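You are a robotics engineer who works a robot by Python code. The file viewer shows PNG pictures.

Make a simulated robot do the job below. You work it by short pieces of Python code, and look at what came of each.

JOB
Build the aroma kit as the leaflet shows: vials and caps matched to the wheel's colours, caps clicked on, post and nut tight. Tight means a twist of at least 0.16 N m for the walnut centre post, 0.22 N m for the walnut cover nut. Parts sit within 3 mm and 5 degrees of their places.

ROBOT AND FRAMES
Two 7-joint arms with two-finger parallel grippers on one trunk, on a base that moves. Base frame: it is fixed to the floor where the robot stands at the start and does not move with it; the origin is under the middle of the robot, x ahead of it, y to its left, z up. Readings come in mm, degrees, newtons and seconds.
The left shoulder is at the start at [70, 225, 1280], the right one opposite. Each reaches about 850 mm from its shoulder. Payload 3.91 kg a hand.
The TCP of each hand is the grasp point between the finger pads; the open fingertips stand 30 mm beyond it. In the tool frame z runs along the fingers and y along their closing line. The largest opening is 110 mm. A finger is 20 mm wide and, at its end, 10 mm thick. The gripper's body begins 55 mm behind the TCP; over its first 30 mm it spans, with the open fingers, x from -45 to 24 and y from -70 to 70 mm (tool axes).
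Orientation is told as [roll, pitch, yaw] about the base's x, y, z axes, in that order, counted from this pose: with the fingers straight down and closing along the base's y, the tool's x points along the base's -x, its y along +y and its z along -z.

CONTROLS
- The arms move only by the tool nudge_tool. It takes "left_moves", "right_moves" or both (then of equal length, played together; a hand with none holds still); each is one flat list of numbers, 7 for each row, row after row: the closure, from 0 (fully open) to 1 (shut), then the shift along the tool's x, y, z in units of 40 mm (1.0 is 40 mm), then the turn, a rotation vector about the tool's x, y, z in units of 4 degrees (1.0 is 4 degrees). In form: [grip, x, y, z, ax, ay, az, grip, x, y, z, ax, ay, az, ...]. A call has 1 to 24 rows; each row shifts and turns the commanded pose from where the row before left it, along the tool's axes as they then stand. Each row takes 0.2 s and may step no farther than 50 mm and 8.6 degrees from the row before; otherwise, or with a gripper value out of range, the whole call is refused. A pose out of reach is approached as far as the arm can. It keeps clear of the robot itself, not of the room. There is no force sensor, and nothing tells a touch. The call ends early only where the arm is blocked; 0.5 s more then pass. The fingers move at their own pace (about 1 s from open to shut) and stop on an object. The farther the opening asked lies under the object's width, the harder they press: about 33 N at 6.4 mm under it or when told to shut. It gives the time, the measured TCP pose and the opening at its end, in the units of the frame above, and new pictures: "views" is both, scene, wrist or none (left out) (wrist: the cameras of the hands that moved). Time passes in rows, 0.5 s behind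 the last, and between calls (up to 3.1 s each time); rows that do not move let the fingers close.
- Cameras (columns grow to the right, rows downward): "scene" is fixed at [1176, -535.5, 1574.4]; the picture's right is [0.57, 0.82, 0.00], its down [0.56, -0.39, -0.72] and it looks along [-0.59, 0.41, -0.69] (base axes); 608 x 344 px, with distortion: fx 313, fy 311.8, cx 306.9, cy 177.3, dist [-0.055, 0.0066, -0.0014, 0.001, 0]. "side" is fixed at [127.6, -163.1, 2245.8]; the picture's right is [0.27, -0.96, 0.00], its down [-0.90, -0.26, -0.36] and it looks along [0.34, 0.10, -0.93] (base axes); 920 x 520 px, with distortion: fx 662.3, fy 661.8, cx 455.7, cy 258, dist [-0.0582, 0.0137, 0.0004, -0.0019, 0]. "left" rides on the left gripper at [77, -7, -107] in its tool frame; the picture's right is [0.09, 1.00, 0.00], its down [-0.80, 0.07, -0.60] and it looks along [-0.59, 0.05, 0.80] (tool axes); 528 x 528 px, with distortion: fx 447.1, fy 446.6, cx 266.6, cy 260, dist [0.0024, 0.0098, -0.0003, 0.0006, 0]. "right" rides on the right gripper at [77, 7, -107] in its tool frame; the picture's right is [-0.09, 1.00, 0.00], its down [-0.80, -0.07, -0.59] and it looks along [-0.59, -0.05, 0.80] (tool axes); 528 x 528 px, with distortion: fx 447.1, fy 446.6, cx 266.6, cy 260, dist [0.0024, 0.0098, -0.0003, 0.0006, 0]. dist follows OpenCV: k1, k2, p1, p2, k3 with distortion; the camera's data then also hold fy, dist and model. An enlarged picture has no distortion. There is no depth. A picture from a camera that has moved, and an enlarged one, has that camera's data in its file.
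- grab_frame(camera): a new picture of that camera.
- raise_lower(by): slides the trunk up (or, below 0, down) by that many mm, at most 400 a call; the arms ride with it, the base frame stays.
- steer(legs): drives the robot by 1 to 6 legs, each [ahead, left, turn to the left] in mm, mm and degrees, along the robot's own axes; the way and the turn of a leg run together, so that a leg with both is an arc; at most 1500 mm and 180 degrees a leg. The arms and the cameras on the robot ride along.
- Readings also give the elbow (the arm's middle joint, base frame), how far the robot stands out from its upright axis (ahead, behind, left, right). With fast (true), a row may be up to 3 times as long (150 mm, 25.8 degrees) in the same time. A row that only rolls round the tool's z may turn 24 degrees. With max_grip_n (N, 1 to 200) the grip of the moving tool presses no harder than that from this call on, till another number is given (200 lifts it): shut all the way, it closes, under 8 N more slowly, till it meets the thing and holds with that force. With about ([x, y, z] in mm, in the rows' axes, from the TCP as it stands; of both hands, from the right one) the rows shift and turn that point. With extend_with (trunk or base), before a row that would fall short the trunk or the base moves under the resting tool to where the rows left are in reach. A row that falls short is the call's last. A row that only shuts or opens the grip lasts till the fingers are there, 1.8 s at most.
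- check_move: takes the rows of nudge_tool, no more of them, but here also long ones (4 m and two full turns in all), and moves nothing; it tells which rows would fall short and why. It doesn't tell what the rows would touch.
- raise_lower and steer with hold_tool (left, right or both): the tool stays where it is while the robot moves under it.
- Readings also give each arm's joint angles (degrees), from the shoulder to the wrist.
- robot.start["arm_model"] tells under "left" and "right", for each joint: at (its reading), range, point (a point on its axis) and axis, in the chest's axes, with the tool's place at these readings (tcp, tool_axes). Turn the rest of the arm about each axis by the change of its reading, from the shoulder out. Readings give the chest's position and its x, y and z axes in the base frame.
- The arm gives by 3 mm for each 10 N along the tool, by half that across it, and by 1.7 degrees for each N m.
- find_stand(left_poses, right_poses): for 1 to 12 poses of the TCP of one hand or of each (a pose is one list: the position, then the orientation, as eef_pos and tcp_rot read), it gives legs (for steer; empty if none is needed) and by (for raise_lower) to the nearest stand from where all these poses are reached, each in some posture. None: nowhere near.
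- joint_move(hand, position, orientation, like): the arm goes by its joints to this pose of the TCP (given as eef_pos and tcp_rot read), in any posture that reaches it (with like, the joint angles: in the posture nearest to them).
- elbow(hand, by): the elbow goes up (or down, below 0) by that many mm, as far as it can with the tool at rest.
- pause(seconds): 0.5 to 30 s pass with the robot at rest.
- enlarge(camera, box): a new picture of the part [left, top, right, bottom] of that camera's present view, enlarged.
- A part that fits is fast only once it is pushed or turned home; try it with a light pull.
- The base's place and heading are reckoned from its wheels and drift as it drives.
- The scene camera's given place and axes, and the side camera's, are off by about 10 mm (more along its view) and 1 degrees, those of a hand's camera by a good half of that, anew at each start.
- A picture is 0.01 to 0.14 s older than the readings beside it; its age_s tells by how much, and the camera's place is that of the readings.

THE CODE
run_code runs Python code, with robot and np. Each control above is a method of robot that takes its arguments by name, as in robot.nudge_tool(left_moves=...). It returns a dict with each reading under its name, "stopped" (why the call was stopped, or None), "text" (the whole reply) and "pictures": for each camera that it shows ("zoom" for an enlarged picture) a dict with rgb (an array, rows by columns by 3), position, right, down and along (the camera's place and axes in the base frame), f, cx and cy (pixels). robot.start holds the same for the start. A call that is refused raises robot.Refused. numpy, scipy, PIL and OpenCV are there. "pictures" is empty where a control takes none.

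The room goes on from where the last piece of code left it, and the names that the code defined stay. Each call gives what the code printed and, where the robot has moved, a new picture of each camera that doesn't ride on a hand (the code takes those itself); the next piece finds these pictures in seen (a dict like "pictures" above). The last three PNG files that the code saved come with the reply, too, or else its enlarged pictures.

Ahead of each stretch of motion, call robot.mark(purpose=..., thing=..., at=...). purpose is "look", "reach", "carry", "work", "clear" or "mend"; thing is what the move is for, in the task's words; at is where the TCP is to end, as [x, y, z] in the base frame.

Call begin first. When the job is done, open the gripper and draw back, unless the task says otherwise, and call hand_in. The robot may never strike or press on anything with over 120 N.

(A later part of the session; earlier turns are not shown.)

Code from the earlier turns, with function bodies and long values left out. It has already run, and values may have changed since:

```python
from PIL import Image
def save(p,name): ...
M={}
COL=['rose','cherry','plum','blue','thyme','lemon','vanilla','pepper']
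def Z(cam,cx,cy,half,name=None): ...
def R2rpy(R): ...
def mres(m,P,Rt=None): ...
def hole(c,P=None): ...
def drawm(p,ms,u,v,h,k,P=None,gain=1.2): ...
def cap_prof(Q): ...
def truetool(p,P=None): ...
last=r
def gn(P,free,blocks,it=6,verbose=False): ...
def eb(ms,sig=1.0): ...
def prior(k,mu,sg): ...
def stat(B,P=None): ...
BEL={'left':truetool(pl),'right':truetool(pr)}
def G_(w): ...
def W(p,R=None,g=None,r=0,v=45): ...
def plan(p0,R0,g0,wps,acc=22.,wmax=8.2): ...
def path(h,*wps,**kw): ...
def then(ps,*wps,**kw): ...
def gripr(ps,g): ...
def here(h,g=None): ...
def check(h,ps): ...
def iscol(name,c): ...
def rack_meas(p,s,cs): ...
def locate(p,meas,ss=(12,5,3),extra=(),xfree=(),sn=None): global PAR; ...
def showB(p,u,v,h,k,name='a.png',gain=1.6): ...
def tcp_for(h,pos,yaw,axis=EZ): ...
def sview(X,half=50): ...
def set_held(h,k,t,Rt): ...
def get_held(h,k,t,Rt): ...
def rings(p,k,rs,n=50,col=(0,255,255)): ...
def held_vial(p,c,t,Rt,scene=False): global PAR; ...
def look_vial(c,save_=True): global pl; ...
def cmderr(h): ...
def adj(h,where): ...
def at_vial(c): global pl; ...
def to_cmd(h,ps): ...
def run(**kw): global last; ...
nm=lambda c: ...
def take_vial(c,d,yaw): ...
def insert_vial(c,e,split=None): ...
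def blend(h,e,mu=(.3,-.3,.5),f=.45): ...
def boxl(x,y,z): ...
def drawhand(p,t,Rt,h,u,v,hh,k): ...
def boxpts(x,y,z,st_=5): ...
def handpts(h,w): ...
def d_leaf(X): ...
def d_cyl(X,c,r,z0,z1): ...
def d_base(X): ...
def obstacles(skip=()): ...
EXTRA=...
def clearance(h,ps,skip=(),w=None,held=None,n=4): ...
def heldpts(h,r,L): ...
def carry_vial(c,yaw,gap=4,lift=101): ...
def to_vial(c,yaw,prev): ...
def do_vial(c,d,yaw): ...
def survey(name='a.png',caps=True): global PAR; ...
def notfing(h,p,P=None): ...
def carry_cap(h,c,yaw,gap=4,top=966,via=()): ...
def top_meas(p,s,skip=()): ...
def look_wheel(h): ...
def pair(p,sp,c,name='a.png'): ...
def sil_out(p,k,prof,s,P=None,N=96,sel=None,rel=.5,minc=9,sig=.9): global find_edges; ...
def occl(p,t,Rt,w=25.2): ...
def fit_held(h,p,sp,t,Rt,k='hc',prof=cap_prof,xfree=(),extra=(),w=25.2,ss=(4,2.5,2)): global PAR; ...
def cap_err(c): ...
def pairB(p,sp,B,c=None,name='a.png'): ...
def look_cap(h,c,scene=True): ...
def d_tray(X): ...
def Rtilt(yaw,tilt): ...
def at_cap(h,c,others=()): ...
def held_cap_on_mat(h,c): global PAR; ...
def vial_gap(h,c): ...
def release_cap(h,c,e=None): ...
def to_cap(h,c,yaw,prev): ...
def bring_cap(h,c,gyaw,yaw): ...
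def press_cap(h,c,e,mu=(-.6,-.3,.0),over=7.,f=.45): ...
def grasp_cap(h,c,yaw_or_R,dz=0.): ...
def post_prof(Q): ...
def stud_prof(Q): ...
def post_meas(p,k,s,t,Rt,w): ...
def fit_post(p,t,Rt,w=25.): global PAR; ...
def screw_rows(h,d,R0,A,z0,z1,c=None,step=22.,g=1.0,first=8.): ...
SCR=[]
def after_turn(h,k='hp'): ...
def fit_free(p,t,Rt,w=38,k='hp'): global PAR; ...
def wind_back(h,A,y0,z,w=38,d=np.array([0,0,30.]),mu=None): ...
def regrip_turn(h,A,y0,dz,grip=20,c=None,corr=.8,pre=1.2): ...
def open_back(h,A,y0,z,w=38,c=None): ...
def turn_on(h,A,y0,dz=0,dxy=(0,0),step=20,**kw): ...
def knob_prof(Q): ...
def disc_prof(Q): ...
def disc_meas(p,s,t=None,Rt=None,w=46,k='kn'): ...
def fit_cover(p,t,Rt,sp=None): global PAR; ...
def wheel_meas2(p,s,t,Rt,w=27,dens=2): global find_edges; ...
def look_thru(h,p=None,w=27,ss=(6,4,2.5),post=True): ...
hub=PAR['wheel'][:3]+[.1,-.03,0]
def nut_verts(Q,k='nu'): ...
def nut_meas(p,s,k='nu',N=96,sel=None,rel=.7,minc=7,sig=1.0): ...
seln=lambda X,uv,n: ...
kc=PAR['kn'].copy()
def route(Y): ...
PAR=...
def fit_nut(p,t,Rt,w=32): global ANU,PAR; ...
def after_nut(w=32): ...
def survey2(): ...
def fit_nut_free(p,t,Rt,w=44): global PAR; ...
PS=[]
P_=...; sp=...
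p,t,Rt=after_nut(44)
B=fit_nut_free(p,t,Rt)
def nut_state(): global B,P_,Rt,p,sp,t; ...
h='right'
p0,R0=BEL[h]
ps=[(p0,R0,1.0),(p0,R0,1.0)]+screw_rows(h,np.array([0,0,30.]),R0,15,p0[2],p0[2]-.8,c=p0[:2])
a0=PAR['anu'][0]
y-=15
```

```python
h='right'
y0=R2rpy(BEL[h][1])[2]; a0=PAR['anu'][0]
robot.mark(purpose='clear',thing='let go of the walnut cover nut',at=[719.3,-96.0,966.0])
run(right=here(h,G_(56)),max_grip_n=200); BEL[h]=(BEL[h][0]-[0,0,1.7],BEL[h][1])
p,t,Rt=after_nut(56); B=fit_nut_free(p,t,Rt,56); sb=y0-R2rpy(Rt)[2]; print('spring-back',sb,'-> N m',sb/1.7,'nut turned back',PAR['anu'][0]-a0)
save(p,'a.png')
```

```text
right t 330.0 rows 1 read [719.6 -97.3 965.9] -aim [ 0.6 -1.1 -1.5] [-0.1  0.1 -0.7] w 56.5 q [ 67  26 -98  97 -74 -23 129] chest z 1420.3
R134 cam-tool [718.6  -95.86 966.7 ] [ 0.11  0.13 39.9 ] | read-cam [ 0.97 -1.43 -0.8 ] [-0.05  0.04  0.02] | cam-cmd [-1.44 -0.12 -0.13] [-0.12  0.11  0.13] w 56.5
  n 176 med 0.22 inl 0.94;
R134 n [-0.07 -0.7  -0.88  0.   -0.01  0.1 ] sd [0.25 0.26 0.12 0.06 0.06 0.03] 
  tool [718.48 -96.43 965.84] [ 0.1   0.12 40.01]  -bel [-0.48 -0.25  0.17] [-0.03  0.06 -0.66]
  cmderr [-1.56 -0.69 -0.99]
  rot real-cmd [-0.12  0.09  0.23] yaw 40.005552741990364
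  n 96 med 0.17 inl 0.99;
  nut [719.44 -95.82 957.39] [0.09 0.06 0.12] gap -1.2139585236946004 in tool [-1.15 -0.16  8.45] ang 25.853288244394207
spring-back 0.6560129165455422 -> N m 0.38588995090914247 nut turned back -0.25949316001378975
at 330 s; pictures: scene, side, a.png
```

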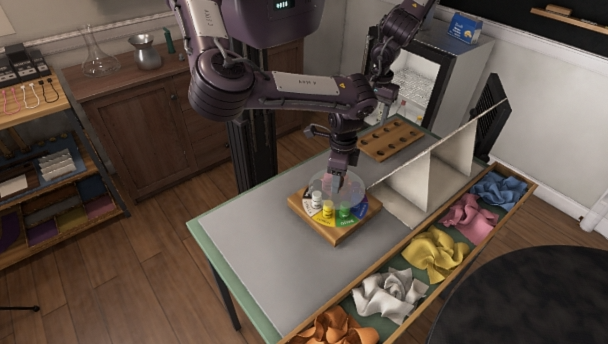

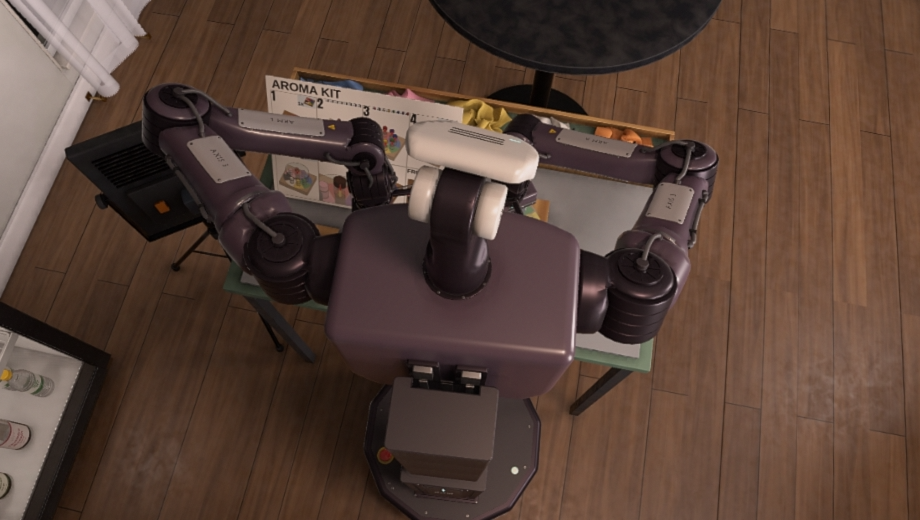

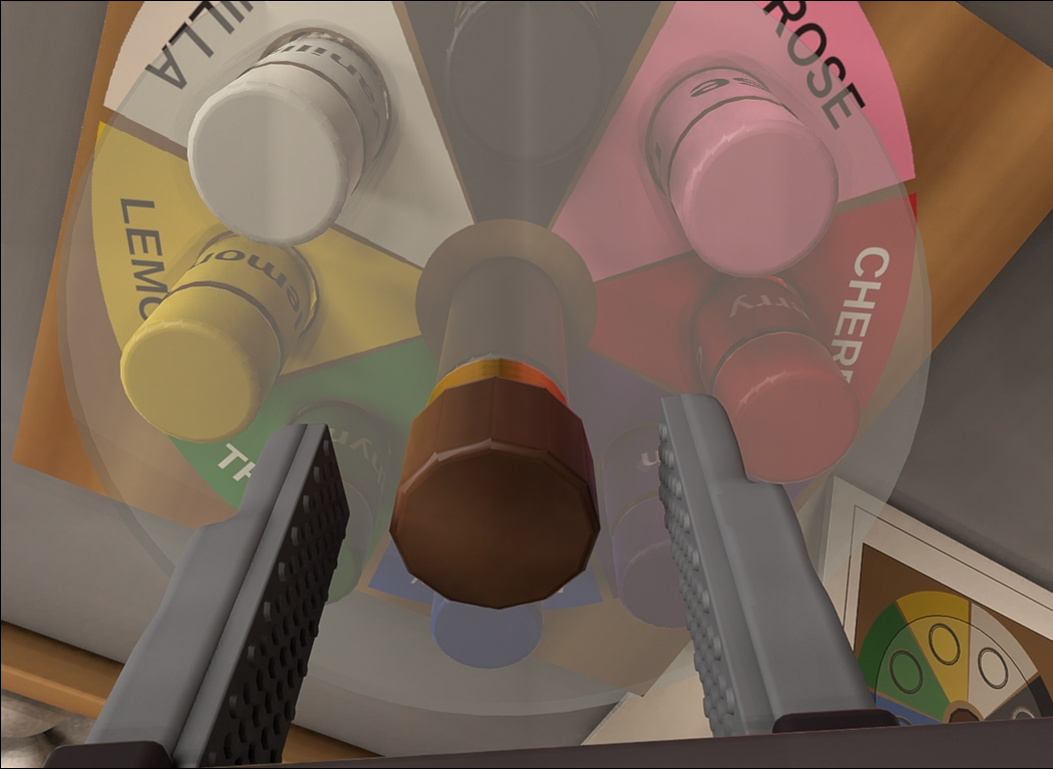

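```python
h='right'; pfin=p
EXTRA['nut']=lambda X:d_cyl(X,hub,17,935,957.5)
p0=BEL[h][0]
ps=path(h,W([p0[0],p0[1],1035],None,r=30,v=35),W([620,-310,1060],60.,g=G_(80)))
print(len(ps)); clearance(h,ps[1:]); check(h,ps)
robot.mark(purpose='clear',thing='draw back from the finished aroma kit',at=[620.0,-310.0,1060.0])
run(right=ps)
sp,P_=survey2()
sf=sview(hub+[0,0,40],44); save(sf,'a.png')
print(COL)
```

```text
9
  clear: [(('fing', 'nut'), (22.1, [718.0, -96.0, 1007.0])), (('fing', 'post'), (37.9, [718.0, -96.0, 1007.0])), (('fing', 'cover'), (42.3, [718.0, -96.0, 1007.0])), (('fing', 'pv_lemon'), (60.1, [718.0, -96.0, 1007.0]))]
right t 332.3 rows 9 read [ 621.2 -308.4 1059.7] -aim [ 1.2  1.6 -0.3] [ 0.  -0.1 -0.1] w 80.3 q [  90   78 -118  142  -72  -22  100] chest z 1421.2
wheel shift [ 0.42  0.11  0.   -0.07]   n 297 med 0.15 inl 0.91;
['rose', 'cherry', 'plum', 'blue', 'thyme', 'lemon', 'vanilla', 'pepper']
at 332 s; pictures: scene, side, a.png
```

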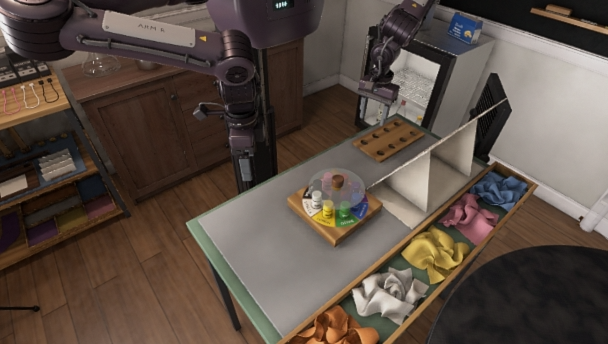

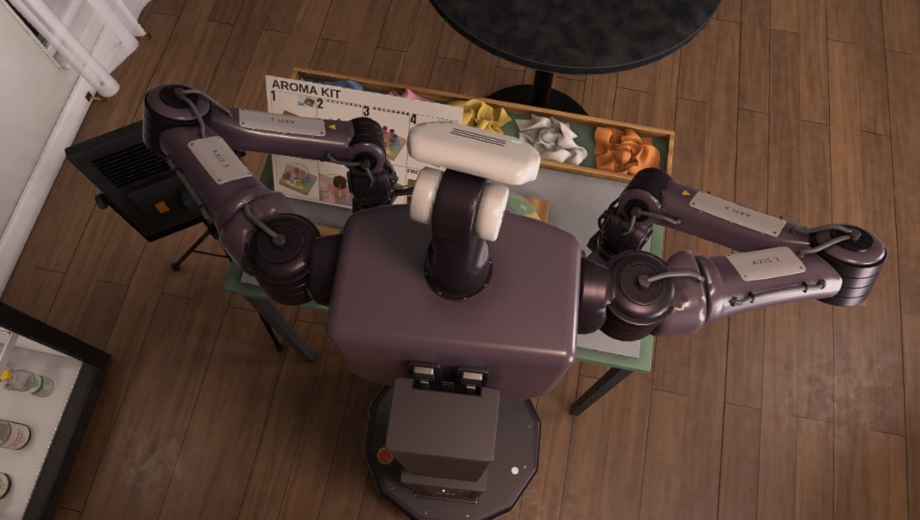

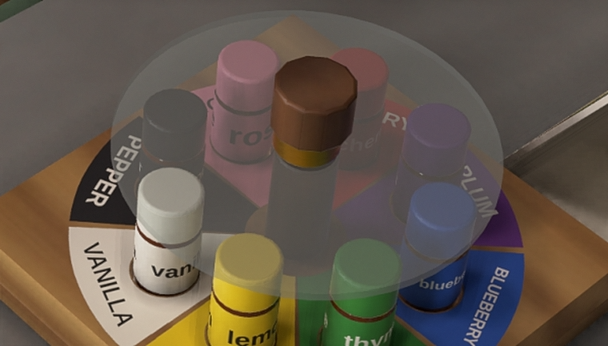

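```python
views=[M[k] for k in('L88','L89','L91','L92','L96','L82','L80')]+[pfin,sf]
for c in COL:
    k='f_'+c; PAR[k]=np.r_[hole(c)[:2],915.3]; PAR['t'+k]=np.zeros(2)
    for s_ in(9,5,3):
        B=[]
        for q in views:
            if q is sf: sel=lambda X,uv,n:X[:,2]>910
            else:
                tq,Rq=truetool(q); oc=occl(q,tq,Rq,56 if q is pfin else 38); sel=(lambda X,uv,n,oc=oc:oc(X,uv,n)&(X[:,2]>905))
            B+=eb(sil_out(q,k,cap_prof,s_ if q is not sf else min(s_,4),sel=sel,rel=.7,minc=6))
        PAR,SD=gn(PAR,[k],B+[prior(k,np.r_[hole(c)[:2],915.3],[3,3,3])])
    e=np.concatenate([mres(m,PAR) for b in B for m in b.ms]); dd=PAR[k][:2]-hole(c)[:2]
    print(c,'off',dd.round(2),'|%.2f|'%np.linalg.norm(dd),'top z %.2f'%PAR[k][2],'sd',SD[k],'n',len(e),'med',np.median(abs(e)).round(2))
PAR['kn']=kc.copy(); PAR['tkn']=np.zeros(2); tq,Rq=truetool(pfin)
for s_ in(6,3):
    B=eb(disc_meas(pfin,s_,tq,Rq,56))+eb(disc_meas(sf,s_))+eb(disc_meas(M['R128'],s_,*truetool(M['R128']),44))
    PAR,SD=gn(PAR,['kn','tkn'],B+[prior('kn',kc,[2,2,2]),prior('tkn',[0,0],3)])
stat(B); print('cover off',PAR['kn'][:2]-hub[:2],'z',PAR['kn'][2],'tilt',PAR['tkn'],SD['tkn'])
save(Z('scene',345,185,130),'a.png'); save(Z('side',365,150,110),'b.png')
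```

```text
rose off [-0.44 -0.47] |0.65| top z 915.46 sd [0.02 0.04 0.06] n 253 med 0.42
cherry off [ 0.68 -0.61] |0.91| top z 915.42 sd [0.02 0.02 0.03] n 251 med 0.42
plum off [-0.14  0.46] |0.48| top z 915.41 sd [0.02 0.02 0.04] n 228 med 0.54
blue off [-0.61  0.07] |0.61| top z 915.65 sd [0.01 0.02 0.03] n 317 med 0.5
thyme off [0.4  0.63] |0.75| top z 915.54 sd [0.01 0.01 0.03] n 324 med 0.58
lemon off [ 0.67 -0.43] |0.80| top z 915.54 sd [0.01 0.01 0.02] n 442 med 0.44
vanilla off [0.49 0.54] |0.73| top z 915.60 sd [0.01 0.01 0.02] n 396 med 0.39
pepper off [0.63 0.74] |0.97| top z 915.40 sd [0.02 0.01 0.03] n 278 med 0.54
  n 75 med 0.28 inl 0.88;  n 117 med 0.37 inl 0.88;  n 68 med 0.29 inl 1.0;
cover off [-0.15 -0.72] z 936.5539466720519 tilt [0.03 0.14] [0.05 0.05]
at 332 s; pictures: a.png, b.png
```

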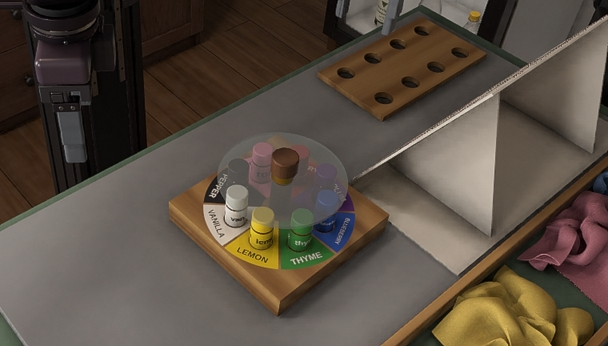

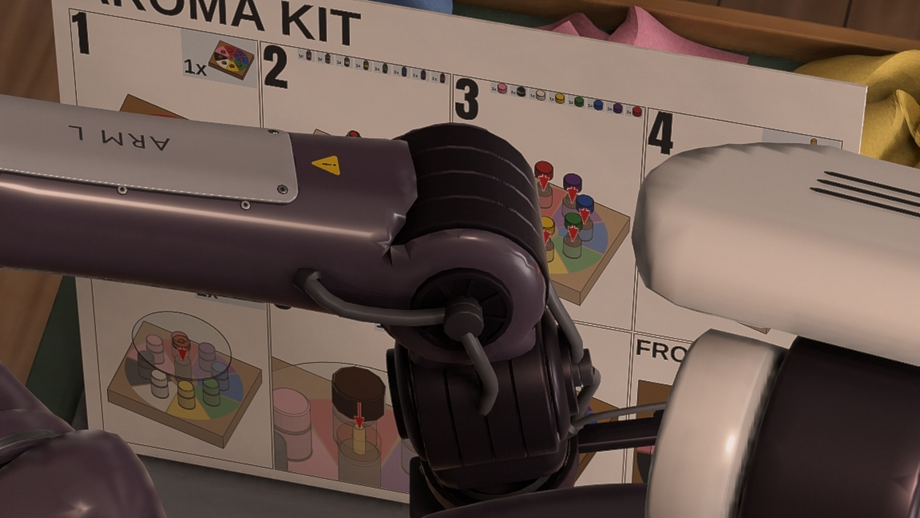

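Request:
hand_in()

```text
Handed in.
```

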